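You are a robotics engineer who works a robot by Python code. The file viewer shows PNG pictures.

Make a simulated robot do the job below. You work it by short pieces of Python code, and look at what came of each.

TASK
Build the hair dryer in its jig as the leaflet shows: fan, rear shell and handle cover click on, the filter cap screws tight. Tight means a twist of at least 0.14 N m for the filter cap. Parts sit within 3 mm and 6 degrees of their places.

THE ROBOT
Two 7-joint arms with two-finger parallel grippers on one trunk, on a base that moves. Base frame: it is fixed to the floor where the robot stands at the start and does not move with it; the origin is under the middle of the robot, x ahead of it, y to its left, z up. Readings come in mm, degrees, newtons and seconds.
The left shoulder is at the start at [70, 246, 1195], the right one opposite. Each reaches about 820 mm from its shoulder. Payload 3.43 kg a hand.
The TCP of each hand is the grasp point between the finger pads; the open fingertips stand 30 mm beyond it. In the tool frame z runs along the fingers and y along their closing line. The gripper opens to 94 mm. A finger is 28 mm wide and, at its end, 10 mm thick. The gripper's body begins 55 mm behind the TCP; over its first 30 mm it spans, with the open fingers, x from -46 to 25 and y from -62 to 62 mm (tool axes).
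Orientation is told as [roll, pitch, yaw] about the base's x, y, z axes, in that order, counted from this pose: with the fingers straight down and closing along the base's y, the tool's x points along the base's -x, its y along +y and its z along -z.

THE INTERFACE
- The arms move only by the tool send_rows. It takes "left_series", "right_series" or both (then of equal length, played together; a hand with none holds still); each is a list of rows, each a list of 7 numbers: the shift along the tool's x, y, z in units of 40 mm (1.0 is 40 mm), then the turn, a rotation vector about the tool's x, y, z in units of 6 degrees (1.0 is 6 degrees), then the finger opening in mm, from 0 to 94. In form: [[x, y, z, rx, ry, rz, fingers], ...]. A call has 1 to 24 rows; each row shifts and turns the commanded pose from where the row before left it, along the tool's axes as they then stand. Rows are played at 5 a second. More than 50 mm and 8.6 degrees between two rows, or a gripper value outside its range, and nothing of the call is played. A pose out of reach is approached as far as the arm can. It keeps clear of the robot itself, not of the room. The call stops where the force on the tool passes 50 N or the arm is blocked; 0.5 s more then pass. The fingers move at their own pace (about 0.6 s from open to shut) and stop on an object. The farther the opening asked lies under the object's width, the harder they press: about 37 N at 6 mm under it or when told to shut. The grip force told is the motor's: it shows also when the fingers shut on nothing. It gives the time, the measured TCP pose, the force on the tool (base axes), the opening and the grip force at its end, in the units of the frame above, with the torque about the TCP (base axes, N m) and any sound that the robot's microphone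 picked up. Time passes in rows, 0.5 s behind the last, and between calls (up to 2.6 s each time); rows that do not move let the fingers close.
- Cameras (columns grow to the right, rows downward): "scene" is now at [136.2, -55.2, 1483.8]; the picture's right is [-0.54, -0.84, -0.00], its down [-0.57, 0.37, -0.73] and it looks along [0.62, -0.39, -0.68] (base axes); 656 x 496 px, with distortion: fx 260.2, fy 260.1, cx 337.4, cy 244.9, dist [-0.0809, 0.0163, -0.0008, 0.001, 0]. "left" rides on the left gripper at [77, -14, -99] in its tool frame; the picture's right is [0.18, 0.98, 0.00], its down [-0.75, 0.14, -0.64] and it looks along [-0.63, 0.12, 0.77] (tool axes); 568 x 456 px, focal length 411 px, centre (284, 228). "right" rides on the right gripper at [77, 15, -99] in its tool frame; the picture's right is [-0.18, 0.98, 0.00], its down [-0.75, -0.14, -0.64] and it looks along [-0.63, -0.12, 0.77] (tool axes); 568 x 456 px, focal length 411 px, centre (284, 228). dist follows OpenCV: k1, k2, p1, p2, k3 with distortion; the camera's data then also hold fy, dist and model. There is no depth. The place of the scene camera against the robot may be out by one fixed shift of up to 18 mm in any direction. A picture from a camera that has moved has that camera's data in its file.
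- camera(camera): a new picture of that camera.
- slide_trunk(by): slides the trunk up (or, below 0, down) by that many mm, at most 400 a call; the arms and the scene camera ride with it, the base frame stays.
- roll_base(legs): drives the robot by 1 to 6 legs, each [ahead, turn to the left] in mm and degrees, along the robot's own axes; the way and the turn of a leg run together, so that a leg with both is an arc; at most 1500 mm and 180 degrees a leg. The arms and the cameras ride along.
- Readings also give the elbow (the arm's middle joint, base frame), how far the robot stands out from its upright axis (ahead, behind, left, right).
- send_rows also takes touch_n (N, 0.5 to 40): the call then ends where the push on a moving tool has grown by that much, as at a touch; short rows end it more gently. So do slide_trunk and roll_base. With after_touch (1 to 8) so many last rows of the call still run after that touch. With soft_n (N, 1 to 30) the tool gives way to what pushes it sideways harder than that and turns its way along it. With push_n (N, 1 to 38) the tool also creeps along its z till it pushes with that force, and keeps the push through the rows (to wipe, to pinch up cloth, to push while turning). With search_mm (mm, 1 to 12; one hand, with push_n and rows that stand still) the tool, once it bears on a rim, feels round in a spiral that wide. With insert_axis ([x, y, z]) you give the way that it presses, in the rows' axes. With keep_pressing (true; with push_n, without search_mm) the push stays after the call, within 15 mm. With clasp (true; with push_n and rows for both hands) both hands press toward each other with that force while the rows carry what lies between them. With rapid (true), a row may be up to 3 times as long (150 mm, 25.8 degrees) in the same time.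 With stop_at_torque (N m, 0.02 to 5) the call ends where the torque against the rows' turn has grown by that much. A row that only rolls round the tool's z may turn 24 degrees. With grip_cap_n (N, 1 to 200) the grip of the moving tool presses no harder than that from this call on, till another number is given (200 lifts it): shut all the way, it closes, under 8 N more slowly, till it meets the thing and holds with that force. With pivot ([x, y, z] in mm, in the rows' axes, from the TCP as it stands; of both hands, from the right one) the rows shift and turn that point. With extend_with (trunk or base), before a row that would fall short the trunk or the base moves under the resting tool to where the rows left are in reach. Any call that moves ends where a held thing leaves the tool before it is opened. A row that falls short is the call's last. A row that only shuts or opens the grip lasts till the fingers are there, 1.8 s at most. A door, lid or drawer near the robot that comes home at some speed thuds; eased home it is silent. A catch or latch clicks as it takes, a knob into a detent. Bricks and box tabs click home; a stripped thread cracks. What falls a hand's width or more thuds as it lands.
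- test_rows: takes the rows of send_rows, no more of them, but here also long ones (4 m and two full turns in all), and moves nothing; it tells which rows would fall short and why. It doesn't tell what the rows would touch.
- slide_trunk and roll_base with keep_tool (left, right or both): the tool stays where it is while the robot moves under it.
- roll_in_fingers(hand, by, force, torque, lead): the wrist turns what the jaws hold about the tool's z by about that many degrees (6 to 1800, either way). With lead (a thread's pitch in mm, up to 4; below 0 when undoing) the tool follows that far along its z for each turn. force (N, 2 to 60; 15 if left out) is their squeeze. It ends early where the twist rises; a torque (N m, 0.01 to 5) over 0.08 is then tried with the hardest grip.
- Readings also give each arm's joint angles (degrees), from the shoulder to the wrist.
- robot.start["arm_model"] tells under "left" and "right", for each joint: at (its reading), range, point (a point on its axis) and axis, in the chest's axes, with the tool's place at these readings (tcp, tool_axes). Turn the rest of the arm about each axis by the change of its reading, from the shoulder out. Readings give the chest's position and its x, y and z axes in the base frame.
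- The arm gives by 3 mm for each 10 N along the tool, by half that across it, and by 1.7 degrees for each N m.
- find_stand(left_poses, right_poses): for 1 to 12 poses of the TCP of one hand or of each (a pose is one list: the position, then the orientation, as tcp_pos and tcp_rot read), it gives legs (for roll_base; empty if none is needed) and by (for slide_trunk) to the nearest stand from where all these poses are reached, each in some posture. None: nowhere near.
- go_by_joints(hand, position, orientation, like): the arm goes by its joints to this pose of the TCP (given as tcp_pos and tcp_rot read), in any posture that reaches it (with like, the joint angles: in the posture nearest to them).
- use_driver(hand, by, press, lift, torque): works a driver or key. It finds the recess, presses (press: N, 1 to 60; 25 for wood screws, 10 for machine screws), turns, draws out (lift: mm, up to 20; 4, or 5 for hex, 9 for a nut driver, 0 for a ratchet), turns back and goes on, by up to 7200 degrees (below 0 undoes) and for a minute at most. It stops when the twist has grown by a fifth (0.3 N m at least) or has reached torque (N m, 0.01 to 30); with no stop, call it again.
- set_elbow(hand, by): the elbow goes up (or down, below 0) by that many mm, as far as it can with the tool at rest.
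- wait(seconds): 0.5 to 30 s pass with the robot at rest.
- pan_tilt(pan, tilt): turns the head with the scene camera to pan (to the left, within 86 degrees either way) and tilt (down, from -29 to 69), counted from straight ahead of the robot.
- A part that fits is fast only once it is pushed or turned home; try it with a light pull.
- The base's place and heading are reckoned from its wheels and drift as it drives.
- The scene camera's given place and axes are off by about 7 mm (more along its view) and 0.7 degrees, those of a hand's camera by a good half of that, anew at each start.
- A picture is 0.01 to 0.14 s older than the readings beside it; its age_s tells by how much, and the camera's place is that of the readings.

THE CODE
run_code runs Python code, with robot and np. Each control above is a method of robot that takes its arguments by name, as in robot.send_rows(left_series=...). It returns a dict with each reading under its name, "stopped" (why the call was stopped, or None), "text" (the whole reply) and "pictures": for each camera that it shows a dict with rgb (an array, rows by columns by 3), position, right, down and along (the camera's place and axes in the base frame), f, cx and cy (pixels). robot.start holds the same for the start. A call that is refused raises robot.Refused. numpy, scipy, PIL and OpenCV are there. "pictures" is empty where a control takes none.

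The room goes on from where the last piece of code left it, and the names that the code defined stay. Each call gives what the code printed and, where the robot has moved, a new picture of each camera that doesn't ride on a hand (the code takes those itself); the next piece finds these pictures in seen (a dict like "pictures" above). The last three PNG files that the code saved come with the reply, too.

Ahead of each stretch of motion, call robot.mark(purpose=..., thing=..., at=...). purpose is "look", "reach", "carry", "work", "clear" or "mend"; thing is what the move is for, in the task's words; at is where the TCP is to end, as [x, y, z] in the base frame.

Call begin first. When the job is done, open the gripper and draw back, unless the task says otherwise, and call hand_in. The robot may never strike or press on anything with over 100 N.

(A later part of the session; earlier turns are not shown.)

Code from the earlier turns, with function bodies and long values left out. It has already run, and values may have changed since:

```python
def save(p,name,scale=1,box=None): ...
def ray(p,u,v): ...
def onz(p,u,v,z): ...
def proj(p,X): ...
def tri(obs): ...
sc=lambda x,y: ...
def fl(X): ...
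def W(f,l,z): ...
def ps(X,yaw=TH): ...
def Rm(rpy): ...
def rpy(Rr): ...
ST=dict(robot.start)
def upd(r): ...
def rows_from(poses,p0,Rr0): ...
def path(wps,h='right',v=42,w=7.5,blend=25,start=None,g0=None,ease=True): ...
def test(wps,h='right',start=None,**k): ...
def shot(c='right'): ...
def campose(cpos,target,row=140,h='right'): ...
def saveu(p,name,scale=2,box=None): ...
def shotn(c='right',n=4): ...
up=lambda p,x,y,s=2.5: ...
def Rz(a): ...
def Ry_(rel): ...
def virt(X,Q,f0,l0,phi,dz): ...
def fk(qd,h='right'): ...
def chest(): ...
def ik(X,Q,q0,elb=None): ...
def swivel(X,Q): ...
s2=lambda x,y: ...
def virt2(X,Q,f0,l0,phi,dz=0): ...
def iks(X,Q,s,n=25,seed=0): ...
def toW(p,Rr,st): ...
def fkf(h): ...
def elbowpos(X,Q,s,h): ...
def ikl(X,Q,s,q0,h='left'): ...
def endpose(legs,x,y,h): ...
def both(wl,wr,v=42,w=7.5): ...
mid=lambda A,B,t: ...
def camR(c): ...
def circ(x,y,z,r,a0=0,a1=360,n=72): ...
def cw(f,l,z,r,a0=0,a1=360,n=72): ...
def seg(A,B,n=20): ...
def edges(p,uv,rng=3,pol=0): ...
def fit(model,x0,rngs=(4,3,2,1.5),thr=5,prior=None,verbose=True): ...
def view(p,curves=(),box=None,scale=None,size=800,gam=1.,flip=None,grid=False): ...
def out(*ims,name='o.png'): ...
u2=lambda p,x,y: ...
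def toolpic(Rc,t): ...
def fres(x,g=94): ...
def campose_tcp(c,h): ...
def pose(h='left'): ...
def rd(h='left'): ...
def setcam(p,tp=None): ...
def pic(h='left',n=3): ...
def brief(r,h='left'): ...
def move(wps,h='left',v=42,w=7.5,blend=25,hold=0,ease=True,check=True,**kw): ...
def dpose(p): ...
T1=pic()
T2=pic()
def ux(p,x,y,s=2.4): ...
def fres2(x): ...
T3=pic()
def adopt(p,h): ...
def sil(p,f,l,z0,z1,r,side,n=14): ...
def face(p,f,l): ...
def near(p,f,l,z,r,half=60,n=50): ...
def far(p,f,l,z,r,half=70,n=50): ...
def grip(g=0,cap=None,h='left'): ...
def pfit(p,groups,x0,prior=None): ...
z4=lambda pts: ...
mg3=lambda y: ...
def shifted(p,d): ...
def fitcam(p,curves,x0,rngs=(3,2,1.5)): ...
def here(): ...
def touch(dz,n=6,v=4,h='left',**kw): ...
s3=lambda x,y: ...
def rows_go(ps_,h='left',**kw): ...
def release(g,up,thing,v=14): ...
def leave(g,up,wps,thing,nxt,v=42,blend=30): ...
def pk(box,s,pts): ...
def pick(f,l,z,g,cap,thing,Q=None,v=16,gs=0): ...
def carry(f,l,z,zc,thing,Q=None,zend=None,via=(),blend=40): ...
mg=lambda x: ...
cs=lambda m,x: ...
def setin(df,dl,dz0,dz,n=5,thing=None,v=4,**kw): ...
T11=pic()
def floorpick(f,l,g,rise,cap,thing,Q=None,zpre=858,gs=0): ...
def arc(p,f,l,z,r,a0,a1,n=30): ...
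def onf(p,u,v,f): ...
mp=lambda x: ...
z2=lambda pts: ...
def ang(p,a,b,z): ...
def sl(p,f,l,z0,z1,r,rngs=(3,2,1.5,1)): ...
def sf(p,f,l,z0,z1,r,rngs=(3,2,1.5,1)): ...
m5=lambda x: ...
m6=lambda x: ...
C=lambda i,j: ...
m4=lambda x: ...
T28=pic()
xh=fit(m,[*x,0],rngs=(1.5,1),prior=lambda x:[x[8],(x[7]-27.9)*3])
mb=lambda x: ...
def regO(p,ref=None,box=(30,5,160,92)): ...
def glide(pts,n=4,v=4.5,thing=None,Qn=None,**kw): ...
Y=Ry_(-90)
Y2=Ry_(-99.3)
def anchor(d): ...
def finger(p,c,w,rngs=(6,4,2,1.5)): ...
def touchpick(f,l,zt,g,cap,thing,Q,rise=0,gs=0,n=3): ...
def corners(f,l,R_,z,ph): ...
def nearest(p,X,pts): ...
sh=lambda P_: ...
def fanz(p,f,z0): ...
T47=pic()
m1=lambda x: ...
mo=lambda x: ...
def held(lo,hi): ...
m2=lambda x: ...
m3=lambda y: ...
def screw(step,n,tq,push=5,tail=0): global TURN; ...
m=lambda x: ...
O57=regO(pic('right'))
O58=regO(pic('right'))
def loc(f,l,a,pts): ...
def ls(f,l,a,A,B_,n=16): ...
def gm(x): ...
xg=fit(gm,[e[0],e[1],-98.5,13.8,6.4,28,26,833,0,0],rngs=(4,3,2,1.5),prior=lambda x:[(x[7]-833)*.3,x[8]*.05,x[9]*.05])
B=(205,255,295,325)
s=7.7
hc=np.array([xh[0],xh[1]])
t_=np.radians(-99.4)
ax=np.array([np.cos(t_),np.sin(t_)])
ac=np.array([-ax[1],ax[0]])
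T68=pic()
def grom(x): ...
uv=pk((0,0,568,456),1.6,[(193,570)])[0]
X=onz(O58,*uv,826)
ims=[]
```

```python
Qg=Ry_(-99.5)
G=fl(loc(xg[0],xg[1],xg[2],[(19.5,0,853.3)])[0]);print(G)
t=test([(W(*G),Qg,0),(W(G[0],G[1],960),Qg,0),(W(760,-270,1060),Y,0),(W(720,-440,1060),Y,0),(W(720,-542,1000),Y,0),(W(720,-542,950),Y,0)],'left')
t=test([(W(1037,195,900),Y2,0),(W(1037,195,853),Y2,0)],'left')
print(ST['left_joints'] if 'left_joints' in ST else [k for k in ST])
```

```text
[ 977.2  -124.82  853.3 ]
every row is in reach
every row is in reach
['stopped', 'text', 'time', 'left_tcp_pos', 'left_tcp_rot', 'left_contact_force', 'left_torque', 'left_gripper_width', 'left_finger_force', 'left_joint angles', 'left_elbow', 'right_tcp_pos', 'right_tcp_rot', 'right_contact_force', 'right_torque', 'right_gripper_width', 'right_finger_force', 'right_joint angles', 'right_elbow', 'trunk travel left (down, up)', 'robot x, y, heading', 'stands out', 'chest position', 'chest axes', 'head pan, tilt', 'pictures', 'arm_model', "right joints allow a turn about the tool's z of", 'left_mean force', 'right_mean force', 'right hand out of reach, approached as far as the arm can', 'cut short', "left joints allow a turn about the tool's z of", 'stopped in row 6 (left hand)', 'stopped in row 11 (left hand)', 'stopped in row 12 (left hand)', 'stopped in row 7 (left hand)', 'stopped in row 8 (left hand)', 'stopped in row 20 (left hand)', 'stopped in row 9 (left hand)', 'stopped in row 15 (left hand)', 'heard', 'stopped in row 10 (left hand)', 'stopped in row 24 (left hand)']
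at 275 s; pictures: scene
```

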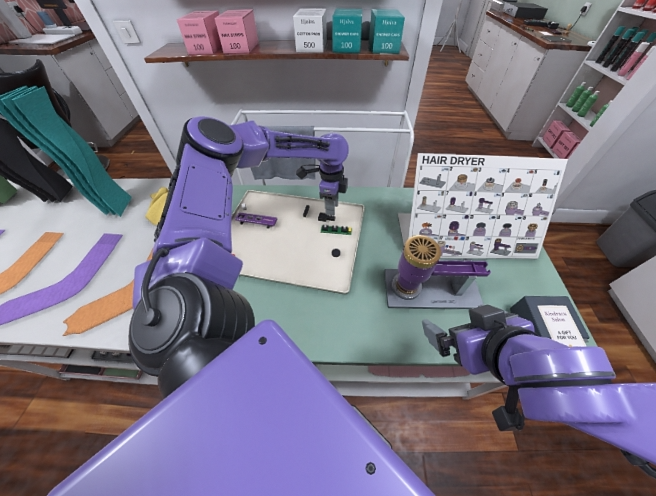

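```python
r=pick(G[0],G[1],G[2],28,25,'cord grommet',Q=Qg,v=14)
held(9,17)
T69=pic();out(view(T69,grom(xg),box=(0,0,568,456),scale=1.6),view(T69,grom(xg),box=(170,20,370,220),size=730))
```

```text
t 275.8 stop: None | read [ 973.38 -122.18  857.1 ] cmd [ 977.2  -124.82  853.3 ] rot [  0.   -0.1 -99.4] F [ 0.07  0.12 -0.5 ] T [0.03, 0.01, 0.02] w 27.9 gf 0.1
t 277.0 stop: None | read [ 973.22 -122.33  857.2 ] cmd [ 977.2  -124.82  853.3 ] rot [  0.   -0.1 -99.4] F [0.17 0.47 0.3 ] T [0.04, 0.01, 0.04] w 12.8 gf 23.0
at 277 s; pictures: scene, o.png
```

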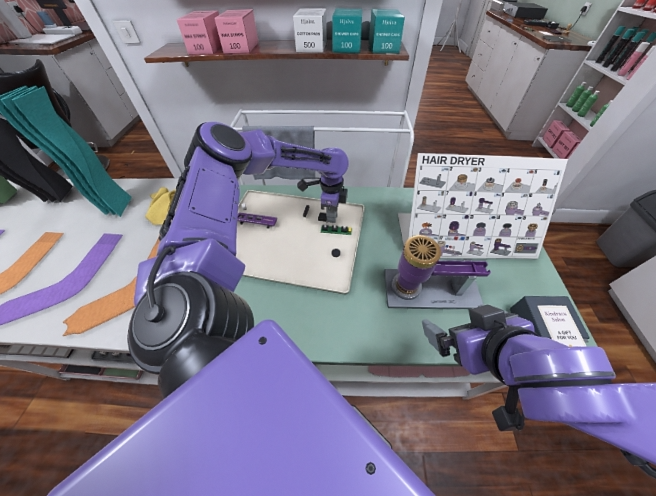

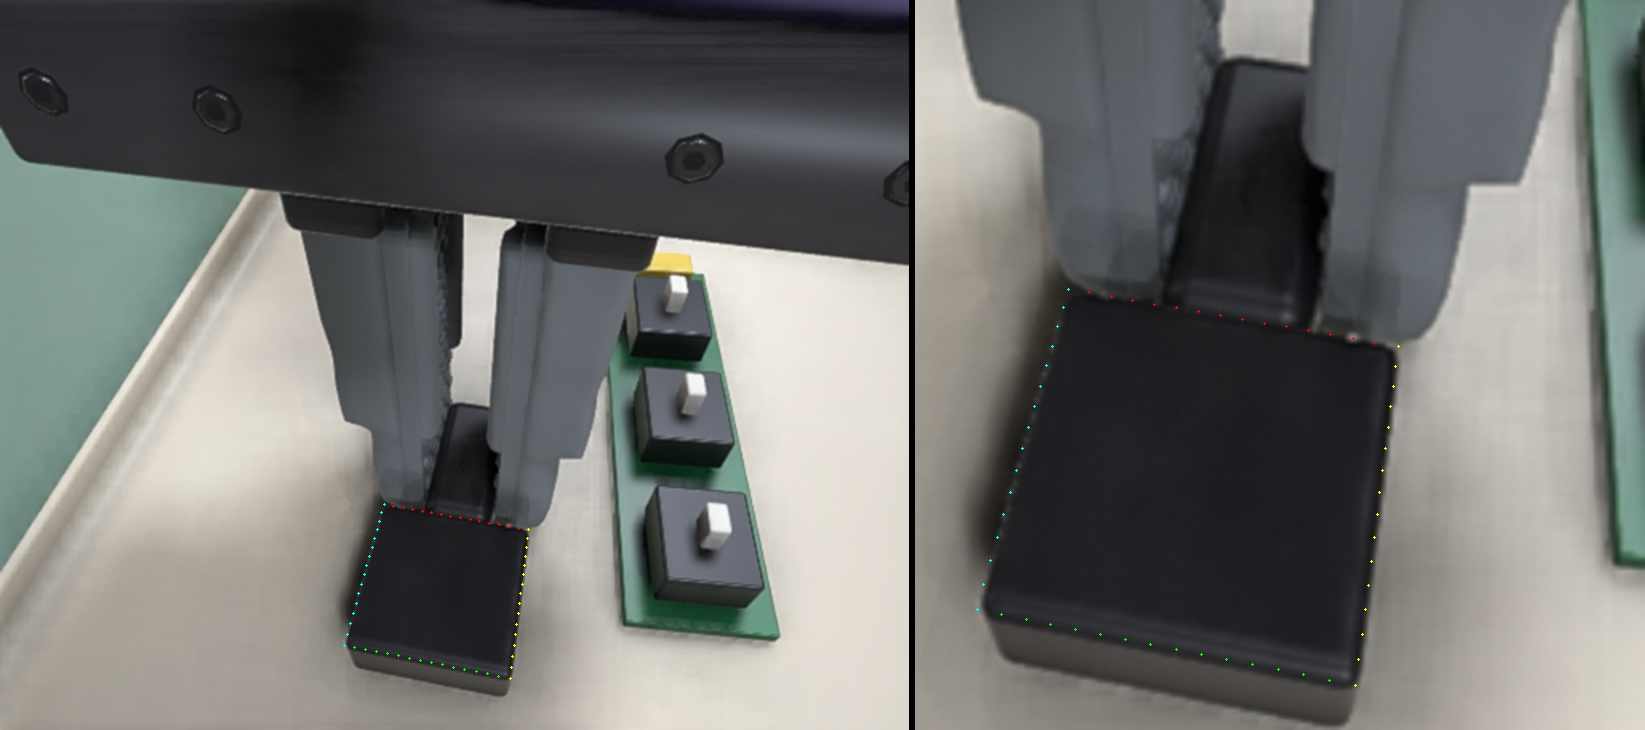

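```python
c=here()
robot.mark(purpose='carry',thing='cord grommet',at=W(720,-538,978).tolist())
r=move([(W(c[0],c[1],930),Qg,0),(W(770,-255,1055),Y,0),(W(722,-440,1062),Y,0),(W(720,-538,1030),Y,0),(W(720,-538,978),Y,0)],blend=45)
held(9,17)
T70=pic();O70=regO(pic('right'))
out(view(T70,scale=1.6),view(O70,box=(30,80,190,180),size=900))
```

```text
t 281.1 stop: None | read [ 718.4  -534.89  982.9 ] cmd [ 720. -538.  978.] rot [  0.3  -0.2 -89.7] F [ 0.72 -0.31  0.7 ] T [-0.01, 0.0, 0.01] w 12.8 gf 22.1
 reg [0.11 0.13] 0.95
at 281 s; pictures: scene, o.png
```

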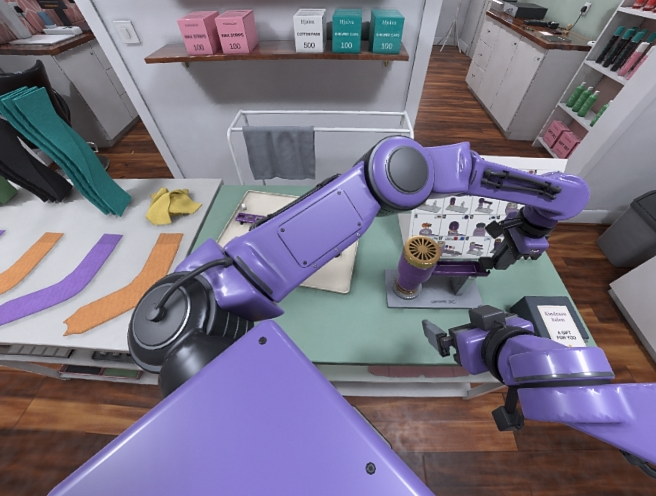

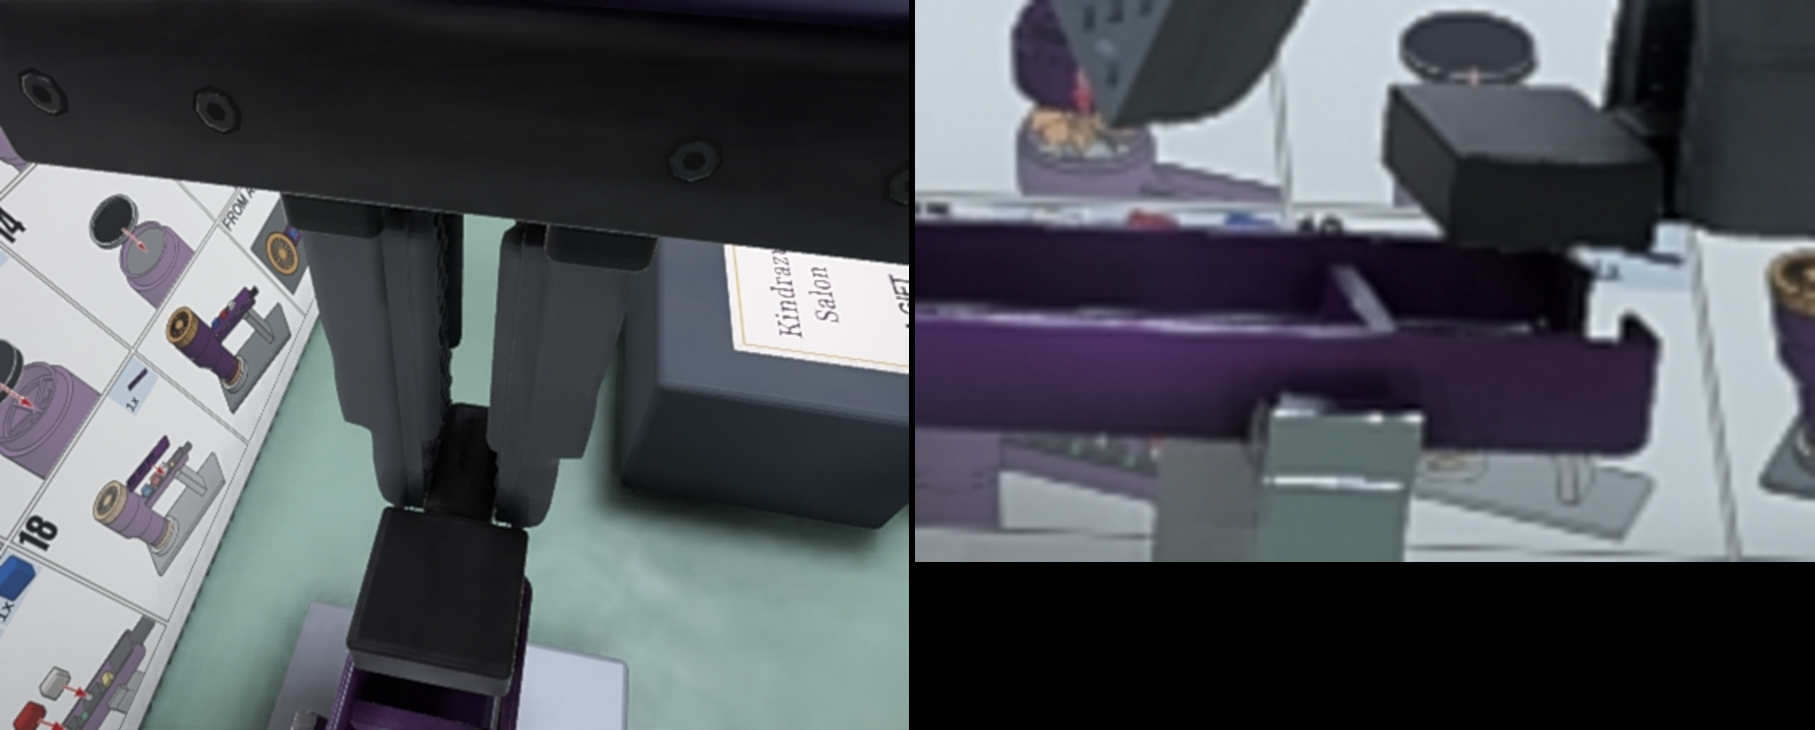

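```python
T70=pic(n=8);O70=regO(pic('right',8))
bx=(40,85,130,175);s=10
def blk(f,l,zb,hw=14.5,Lb=27.4,h=13):
    # f,l: tail-side edge middle
    return [seg(W(f-hw,l,zb),W(f-hw,l+Lb,zb),14),seg(W(f-hw,l,zb+h),W(f-hw,l+Lb,zb+h),14),seg(W(f-hw,l+Lb,zb),W(f+hw,l+Lb,zb),14),seg(W(f-hw,l+Lb,zb+h),W(f+hw,l+Lb,zb+h),14),seg(W(f-hw,l,zb+h),W(f+hw,l,zb+h),14)]
b2=(220,0,380,130)
out(view(O70,blk(720,-518.5,944.7),box=bx,scale=s,gam=.55),view(T70,blk(720,-518.5,944.7),box=b2,scale=6,gam=.5))
```

```text
reg [0.12 0.13] 0.95
at 281 s; pictures: o.png
```

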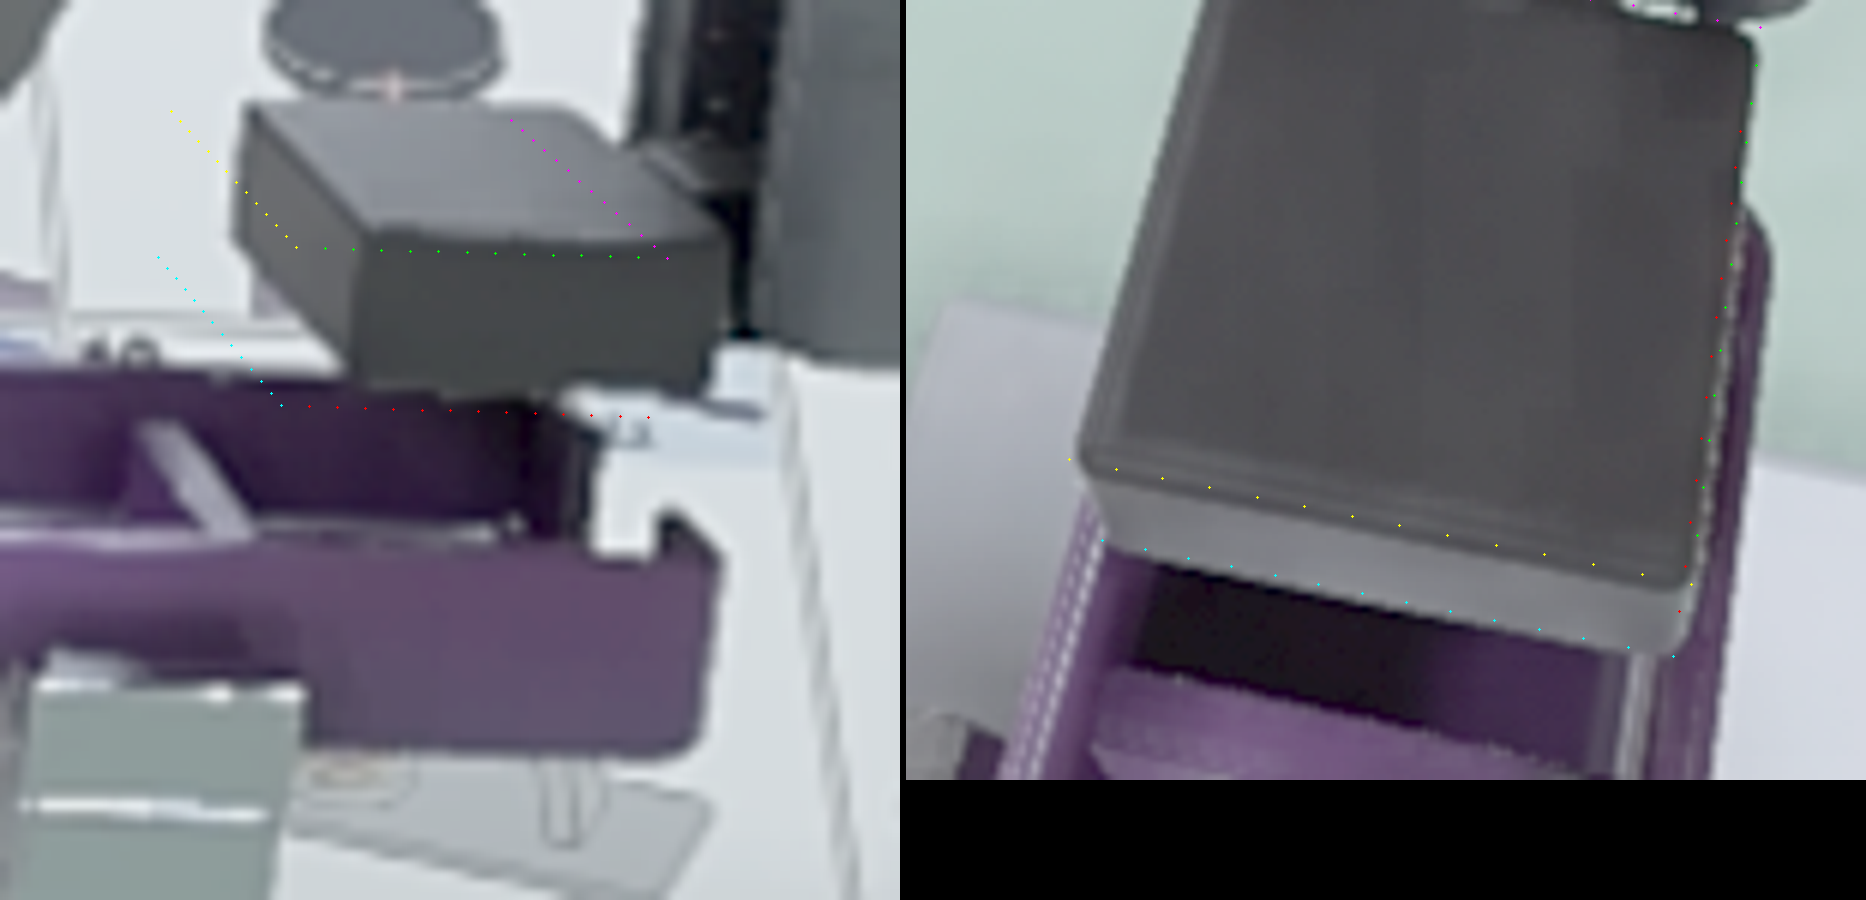

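```python
o=lambda x,y:pk(bx,10,[(x,y)])[0]
print('block near face',[onf(O70,*o(*q),705.5) for q in [(365,235),(352,388),(727,245),(712,392)]])
print('block far',[onf(O70,*o(*q),734.5) for q in [(245,102),(232,240),(565,105)]])
for z in (930,931.5): print('rib',z,[fl(onz(O70,*o(*q),z)) for q in [(140,422),(172,422),(210,538),(255,538)]])
print('end',[fl(onz(O70,*o(*q),936)) for q in [(660,512),(680,510),(720,560),(655,555),(595,455),(560,400)]])
print('outer side',[onf(O70,*o(*q),702.3) for q in [(720,565),(700,735),(400,548),(400,752)]])
t=lambda x,y:pk(b2,6,[(x-906,y)])[0]
print('rib T',[fl(onz(T70,*t(*q),930)) for q in [(1125,668),(1300,700),(1530,750),(1095,742),(1250,775)]])
print('rim T',[fl(onz(T70,*t(*q),935)) for q in [(1083,505),(1003,765),(1098,545),(1030,765),(1770,265),(1712,765),(1742,255),(1690,700),(1745,205)]])
out(view(T70,box=(230,0,370,70),scale=11,gam=.5,grid=True))
```

```text
block near face [array([ 705.5 , -496.05,  958.91]), array([ 705.5 , -496.24,  946.35]), array([ 705.5 , -522.72,  958.92]), array([ 705.5 , -522.93,  946.92])]
block far [array([ 734.5 , -496.95,  958.71]), array([ 734.5 , -496.96,  946.45]), array([ 734.5 , -522.68,  959.16])]
rib 930 [array([ 734.05, -490.65,  930.  ]), array([ 734.25, -493.35,  930.  ]), array([ 712.64, -489.35,  930.  ]), array([ 712.91, -492.93,  930.  ])]
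rib 931.5 [array([ 730.76, -489.49,  931.5 ]), array([ 730.95, -492.17,  931.5 ]), array([ 709.56, -488.2 ,  931.5 ]), array([ 709.82, -491.74,  931.5 ])]
end [array([ 707.36, -521.06,  936.  ]), array([ 707.83, -522.76,  936.  ]), array([ 699.45, -522.03,  936.  ]), array([ 699.93, -517.49,  936.  ]), array([ 717.32, -520.33,  936.  ]), array([ 727.69, -521.86,  936.  ])]
outer side [array([ 702.3 , -523.49,  934.2 ]), array([ 702.3 , -523.56,  919.97]), array([ 702.3 , -499.73,  934.72]), array([ 702.3 , -501.35,  917.6 ])]
rib T [array([ 734.31, -488.57,  930.  ]), array([ 724.6 , -488.79,  930.  ]), array([ 712.01, -488.7 ,  930.  ]), array([ 734.88, -484.79,  930.  ]), array([ 726.37, -484.79,  930.  ])]
rim T [array([ 737.94, -495.  ,  935.  ]), array([ 738.34, -482.03,  935.  ]), array([ 736.56, -493.17,  935.  ]), array([ 736.98, -482.29,  935.  ]), array([ 702.58, -515.11,  935.  ]), array([ 702.62, -488.75,  935.  ]), array([ 704.24, -515.39,  935.  ]), array([ 704.13, -491.54,  935.  ]), array([ 704.42, -518.4 ,  935.  ])]
at 281 s; pictures: o.png
```

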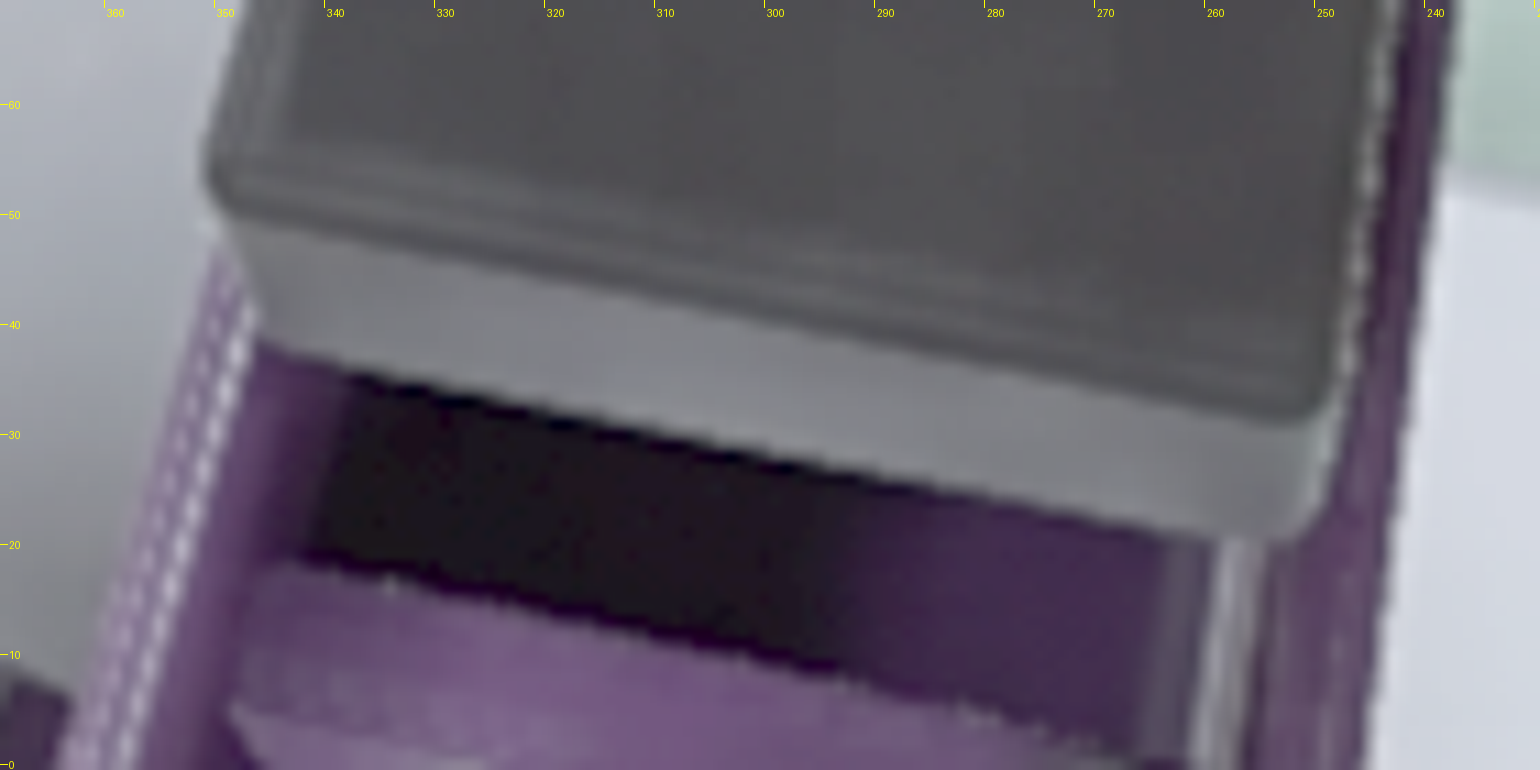

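```python
r=glide([(0.4,2.0,-4.5),(0.4,2.0,-29)],n=4,v=4,thing='cord grommet')
T71=pic();O71=regO(pic('right'))
out(view(T71,box=(180,0,400,220),size=800,gam=.55),view(O71,box=bx,scale=9,gam=.55))
```

```text
t 283.0 stop: stopped in row 7 (left hand): the force on the tool changed by as much as was asked; the commanded pose now lies on the row's line, as far along as the tool got | read [ 719.75 -533.45  968.1 ] cmd [ 722.25 -537.45  963.8 ] rot [  0.2  -0.3 -89.6] F [0.13 0.98 1.7 ] T [-0.01, -0.04, 0.01] w 12.8 gf 22.6
   > stopped in row 7 (left hand): the force on the tool changed by as much as was asked; the commanded pose now lies on the row's line, as far along as the tool got
 at [ 720.4 -536.   963.8]
 reg [-0.13  0.34] 0.935
at 283 s; pictures: scene, o.png
```

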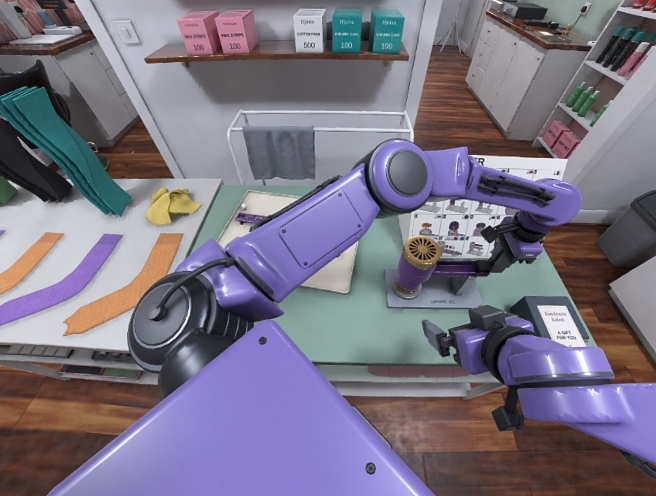

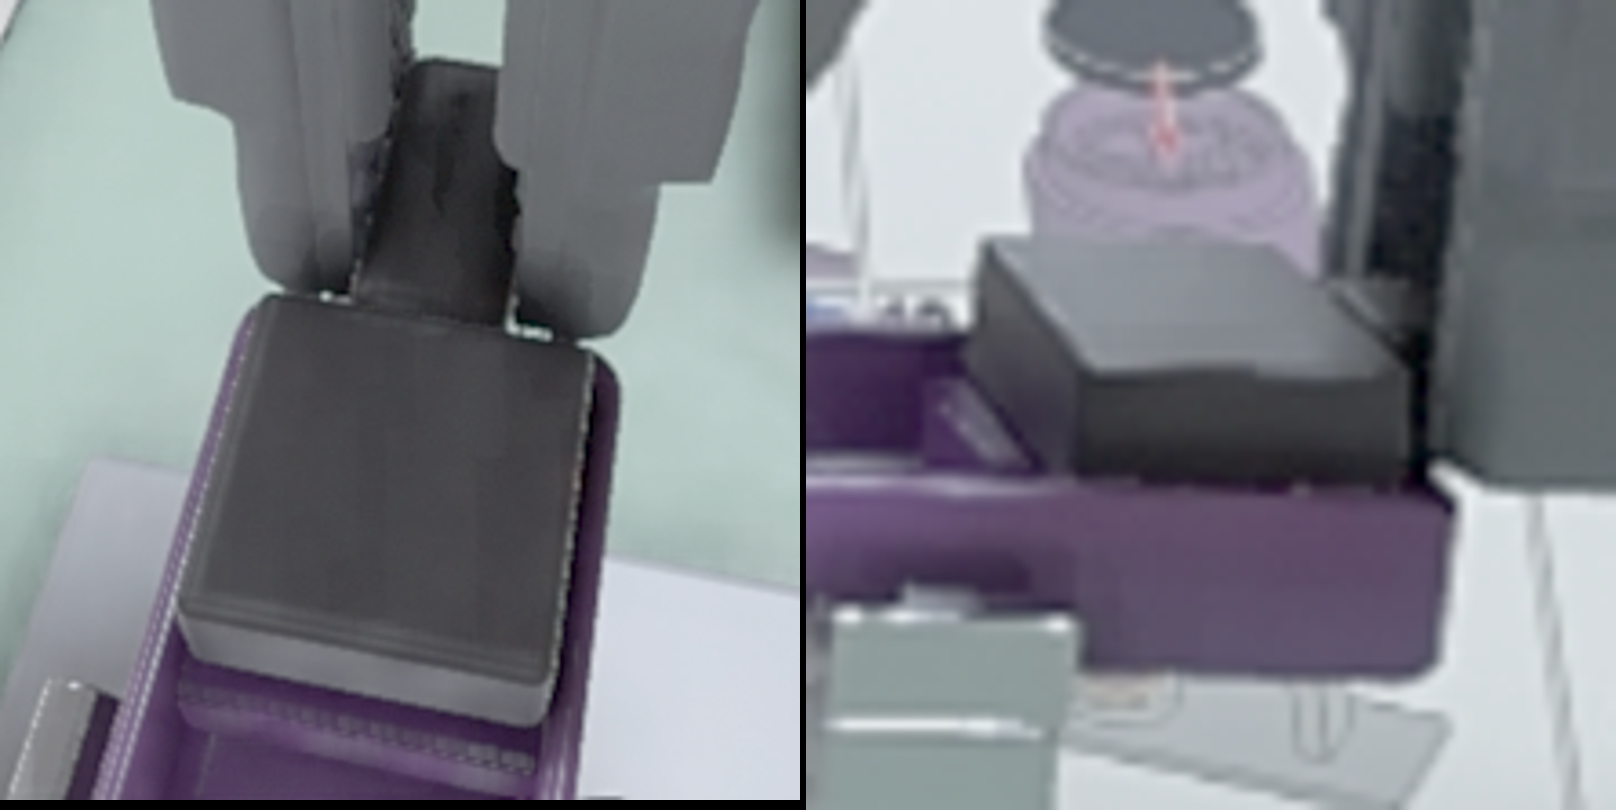

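```python
T71=pic(n=8);O71=regO(pic('right',8))
b3=(45,92,125,152)
out(view(O71,box=b3,scale=11,gam=.5),view(O58,box=b3,scale=11,gam=.5),name='a.png')
out(view(T47,box=(200,250,320,330),scale=8,gam=.6),view(T28,box=(200,200,380,360),scale=5,gam=.6),name='b.png')
out(view(T71,box=(220,0,370,150),scale=7,gam=.5),name='c.png')
r=robot.wait(seconds=0.5) if False else None
print(ST['left_contact_force'],ST['left_torque'])
```

```text
reg [-0.14  0.34] 0.935
[0.4, 0.9, 1.7] [-0.01, -0.04, 0.01]
at 283 s; pictures: a.png, b.png, c.png
```

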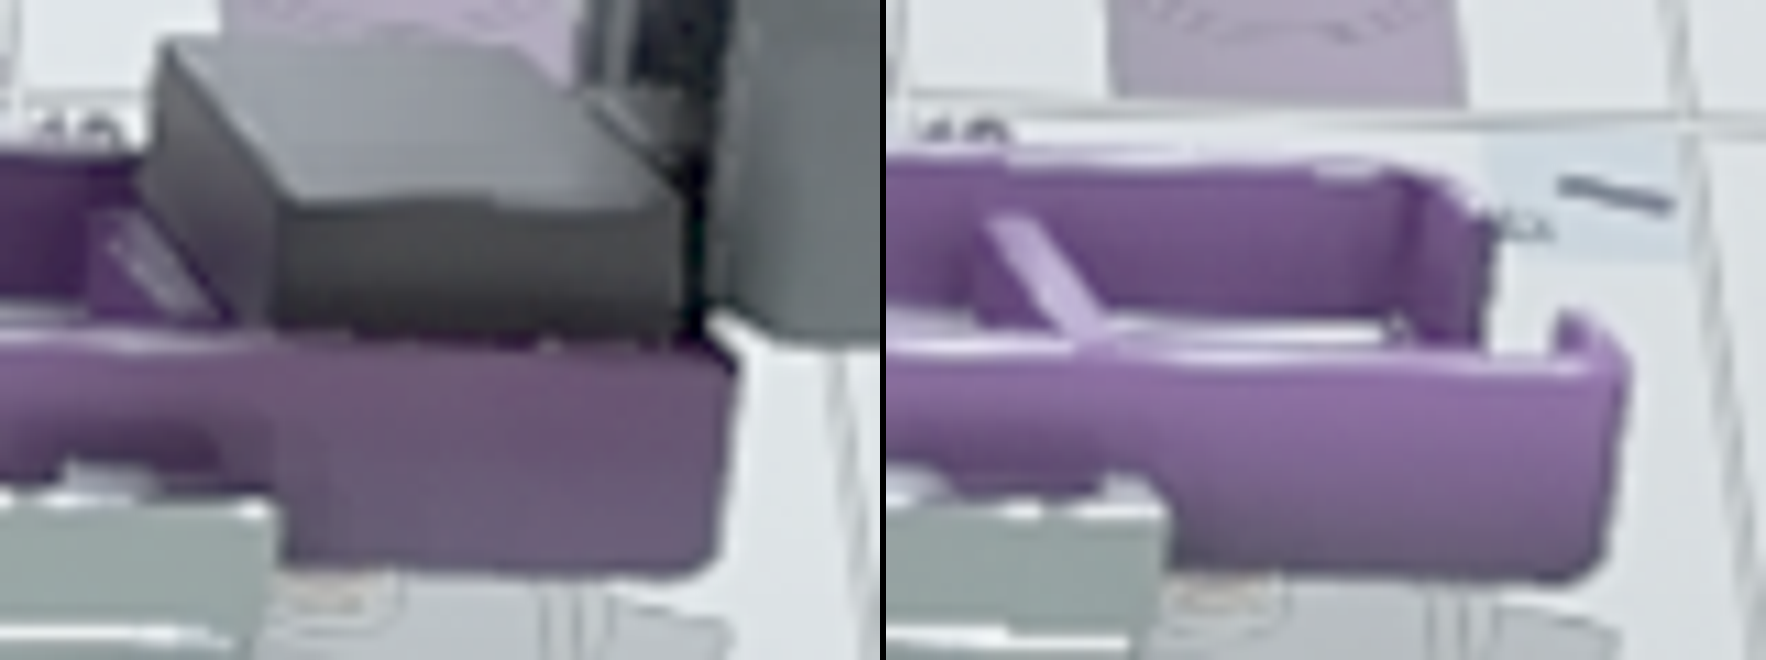

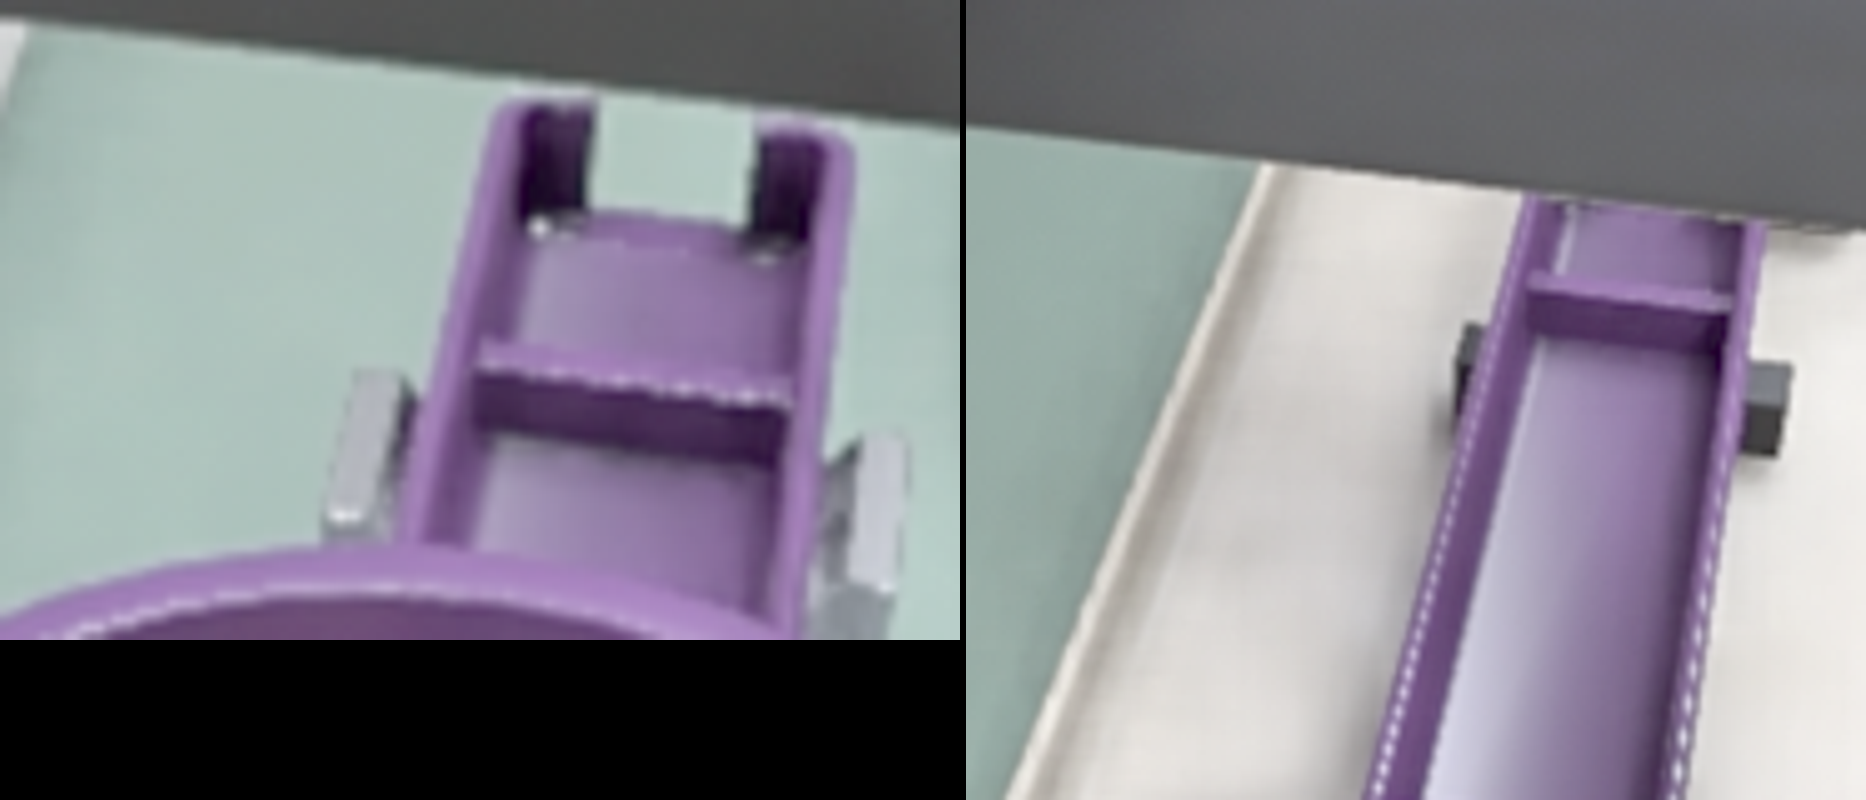

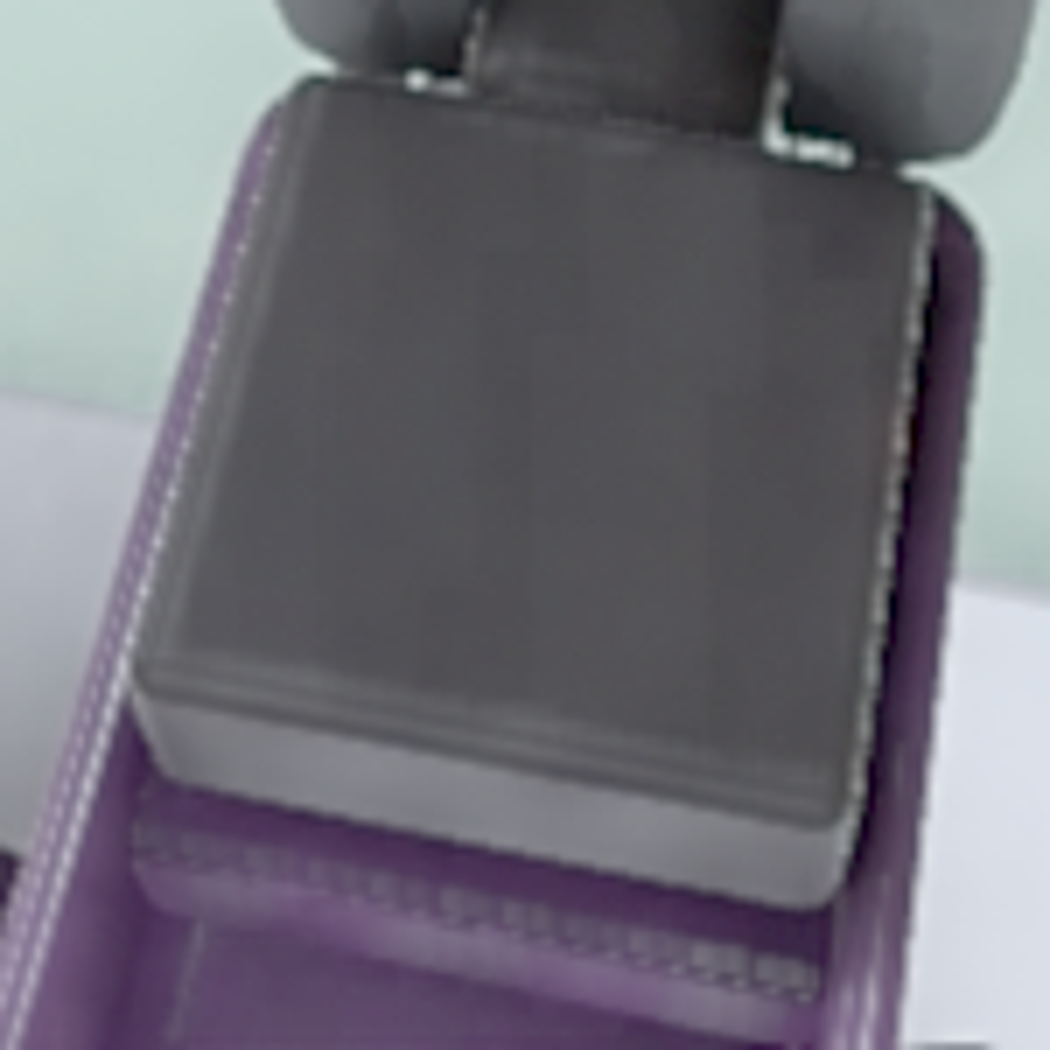

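```python
o=lambda x,y:pk(b3,11,[(x,y)])[0]
print('block near face',[onf(O71,*o(*q),705.7) for q in [(285,205),(272,330),(683,210),(672,330)]])
print('block far',[onf(O71,*o(*q),734.7) for q in [(163,38),(140,190),(515,48)]])
print('rim near',[onf(O71,*o(*q),703.5) for q in [(150,338),(400,345),(650,352),(737,372)]])
print('rim far',[onf(O71,*o(*q),736.7) for q in [(50,150),(120,152)]])
print('empty rim near',[onf(O58,*o(q[0]-886,q[1]),703.5) for q in [(1000,345),(1300,358),(1550,365),(1630,370)]])
print('empty rim far',[onf(O58,*o(q[0]-886,q[1]),736.7) for q in [(950,155),(1200,162),(1380,168)]])
print('empty far inner corner',[onf(O58,*o(q[0]-886,q[1]),735.2) for q in [(1412,190),(1405,300),(990,218),(1030,218),(975,320)]])
print('notch far', [onf(O58,*o(q[0]-886,q[1]),728) for q in [(1470,215),(1497,215),(1490,340)]])
print('notch near', [onf(O58,*o(q[0]-886,q[1]),712) for q in [(1560,315),(1590,310),(1555,350)]])
b4=(220,0,370,150);t=lambda x,y:pk(b4,7,[(x,y)])[0]
print(here())
for z in (933.4,):print('rim T',[fl(onz(T71,*t(*q),z)) for q in [(240,165),(120,610),(0,960),(987,270),(955,650),(905,1040),(55,1040),(835,1040)]])
print('rib T',[fl(onz(T71,*t(*q),928.4)) for q in [(135,860),(500,925),(815,1000),(135,825),(815,960)]])
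print('blk T',[fl(onz(T71,*t(*q),930.5)) for q in [(165,782),(500,850),(830,912)]], [fl(onz(T71,*t(*q),943.3)) for q in [(135,670),(295,85),(935,195),(865,810)]])
```

```text
block near face [array([ 705.7 , -493.15,  943.63]), array([ 705.7 , -493.12,  934.11]), array([ 705.7 , -520.09,  944.18]), array([ 705.7 , -520.31,  935.11])]
block far [array([ 734.7 , -494.27,  943.9 ]), array([ 734.7 , -493.6 ,  931.37]), array([ 734.7 , -520.32,  943.9 ])]
rim near [array([ 703.5 , -483.99,  934.26]), array([ 703.5 , -501.04,  934.36]), array([ 703.5 , -517.95,  934.46]), array([ 703.5 , -523.95,  933.17])]
rim far [array([ 736.7 , -487.27,  933.57]), array([ 736.7 , -492.56,  933.58])]
empty rim near [array([ 703.5 , -481.48,  933.96]), array([ 703.5 , -501.98,  933.73]), array([ 703.5 , -518.89,  933.83]), array([ 703.5 , -524.29,  933.66])]
empty rim far [array([ 736.7 , -488.25,  933.54]), array([ 736.7 , -507.06,  933.59]), array([ 736.7 , -520.51,  933.54])]
empty far inner corner [array([ 735.2 , -522.4 ,  932.48]), array([ 735.2 , -522.79,  923.37]), array([ 735.2 , -491.17,  929.08]), array([ 735.2 , -494.17,  929.19]), array([ 735.2 , -490.73,  920.53])]
notch far [array([ 728.  , -523.59,  933.82]), array([ 728.  , -525.54,  933.89]), array([ 728.  , -526.09,  923.75])]
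notch near [array([ 712.  , -523.25,  933.58]), array([ 712.  , -525.27,  934.04]), array([ 712.  , -523.19,  930.86])]
[ 720.4 -536.   963.8]
rim T [array([ 738.29, -515.75,  933.4 ]), array([ 737.91, -494.47,  933.4 ]), array([ 738.68, -480.23,  933.4 ]), array([ 702.25, -517.1 ,  933.4 ]), array([ 701.87, -499.53,  933.4 ]), array([ 702.21, -484.14,  933.4 ]), array([ 735.6 , -477.86,  933.4 ]), array([ 704.96, -483.62,  933.4 ])]
rib T [array([ 735.33, -485.92,  928.4 ]), array([ 719.35, -486.33,  928.4 ]), array([ 705.8 , -485.96,  928.4 ]), array([ 735.73, -487.27,  928.4 ]), array([ 706.01, -487.46,  928.4 ])]
blk T [array([ 734.55, -488.71,  930.5 ]), array([ 719.8 , -488.72,  930.5 ]), array([ 705.7 , -488.92,  930.5 ])] [array([ 734.47, -489.5 ,  943.3 ]), array([ 734.66, -515.54,  943.3 ]), array([ 705.43, -515.59,  943.3 ]), array([ 705.24, -489.7 ,  943.3 ])]
at 283 s; pictures: none, as the robot has not moved
```

```python
r=glide([(0,-1.1,0.01),(0,-1.1,-15)],n=4,v=2.5,thing='cord grommet')
T72=pic();O72=regO(pic('right'))
out(view(T72,box=(180,0,400,220),size=800,gam=.55),view(O72,box=b3,scale=11,gam=.55))
```

```text
t 285.4 stop: stopped in row 8 (left hand): the force on the tool changed by as much as was asked; the commanded pose now lies on the row's line, as far along as the tool got | read [ 719.49 -535.4   957.4 ] cmd [ 721.99 -539.4   953.1 ] rot [  0.1  -0.3 -89.6] F [-0.84  0.38  0.5 ] T [-0.02, 0.02, -0.01] w 12.8 gf 22.7
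   > stopped in row 8 (left hand): the force on the tool changed by as much as was asked; the commanded pose now lies on the row's line, as far along as the tool got
 at [ 720.4 -537.1  953.1]
 reg [-0.18  0.22] 0.933
at 285 s; pictures: scene, o.png
```

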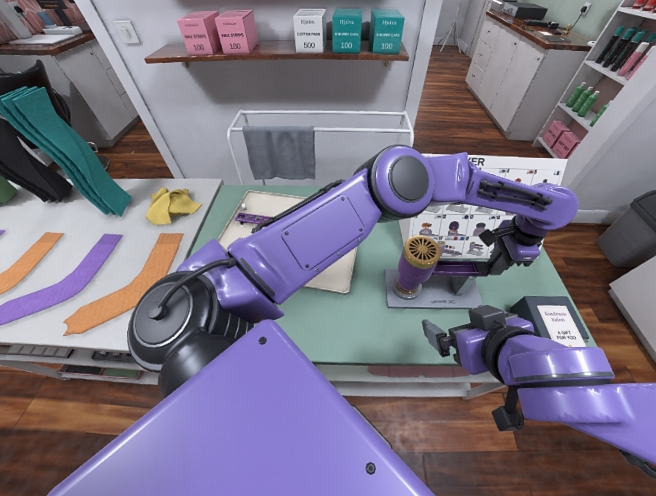

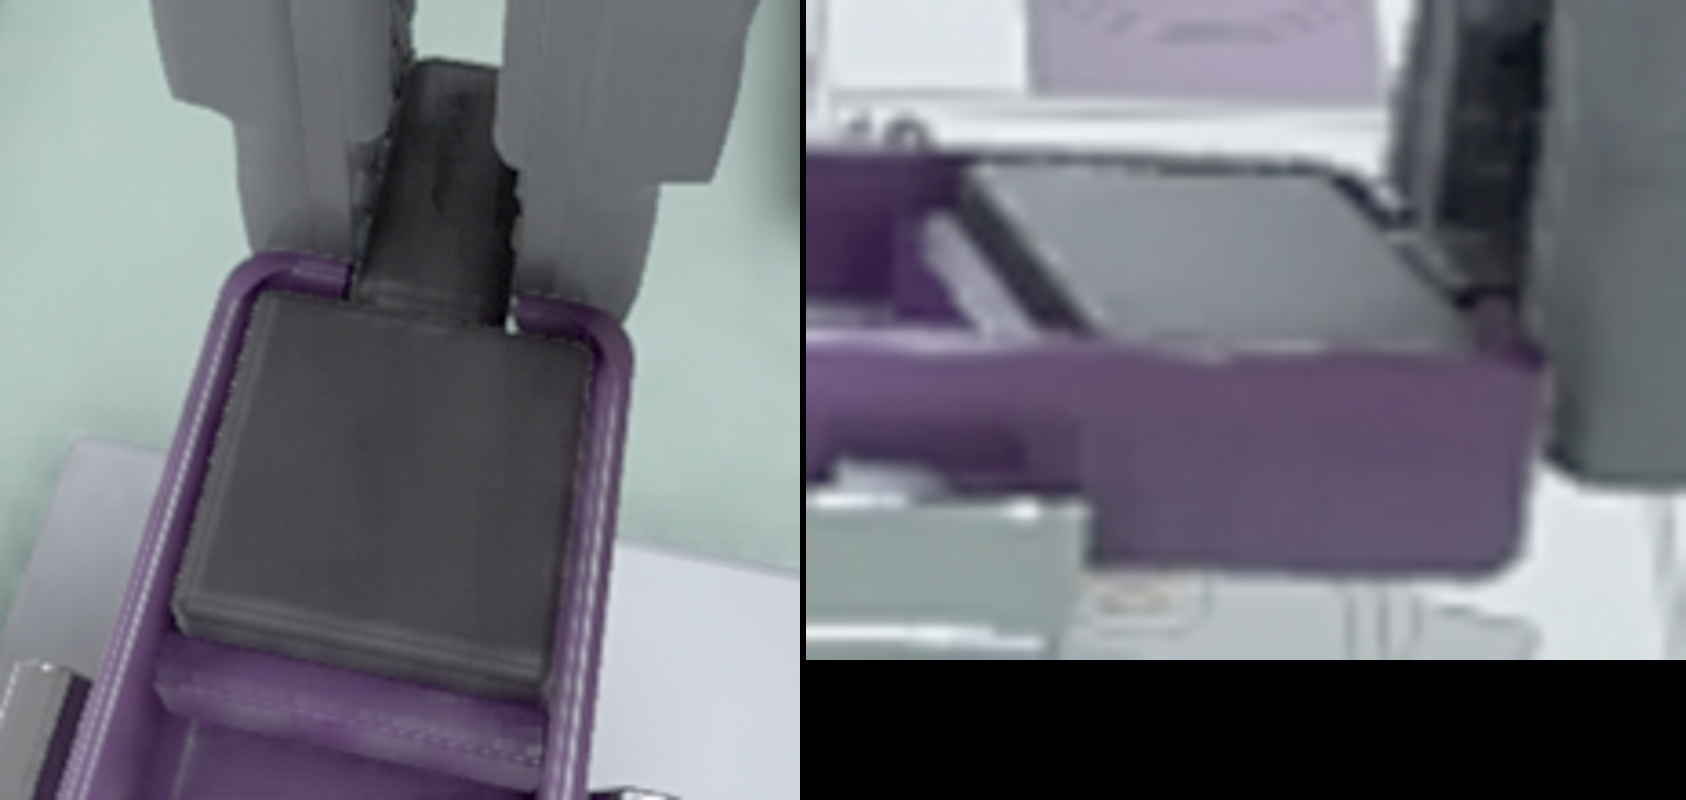

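```python
bp=(70,45,200,310)
bq=(90,25,200,260)
out(view(T69,box=bp,scale=4,gam=.7),view(T68,box=bq,scale=4,gam=.7),name='a.png')
out(view(T1,box=(355,65,450,190),scale=8,gam=.7),name='b.png')
```

```text
at 285 s; pictures: a.png, b.png
```

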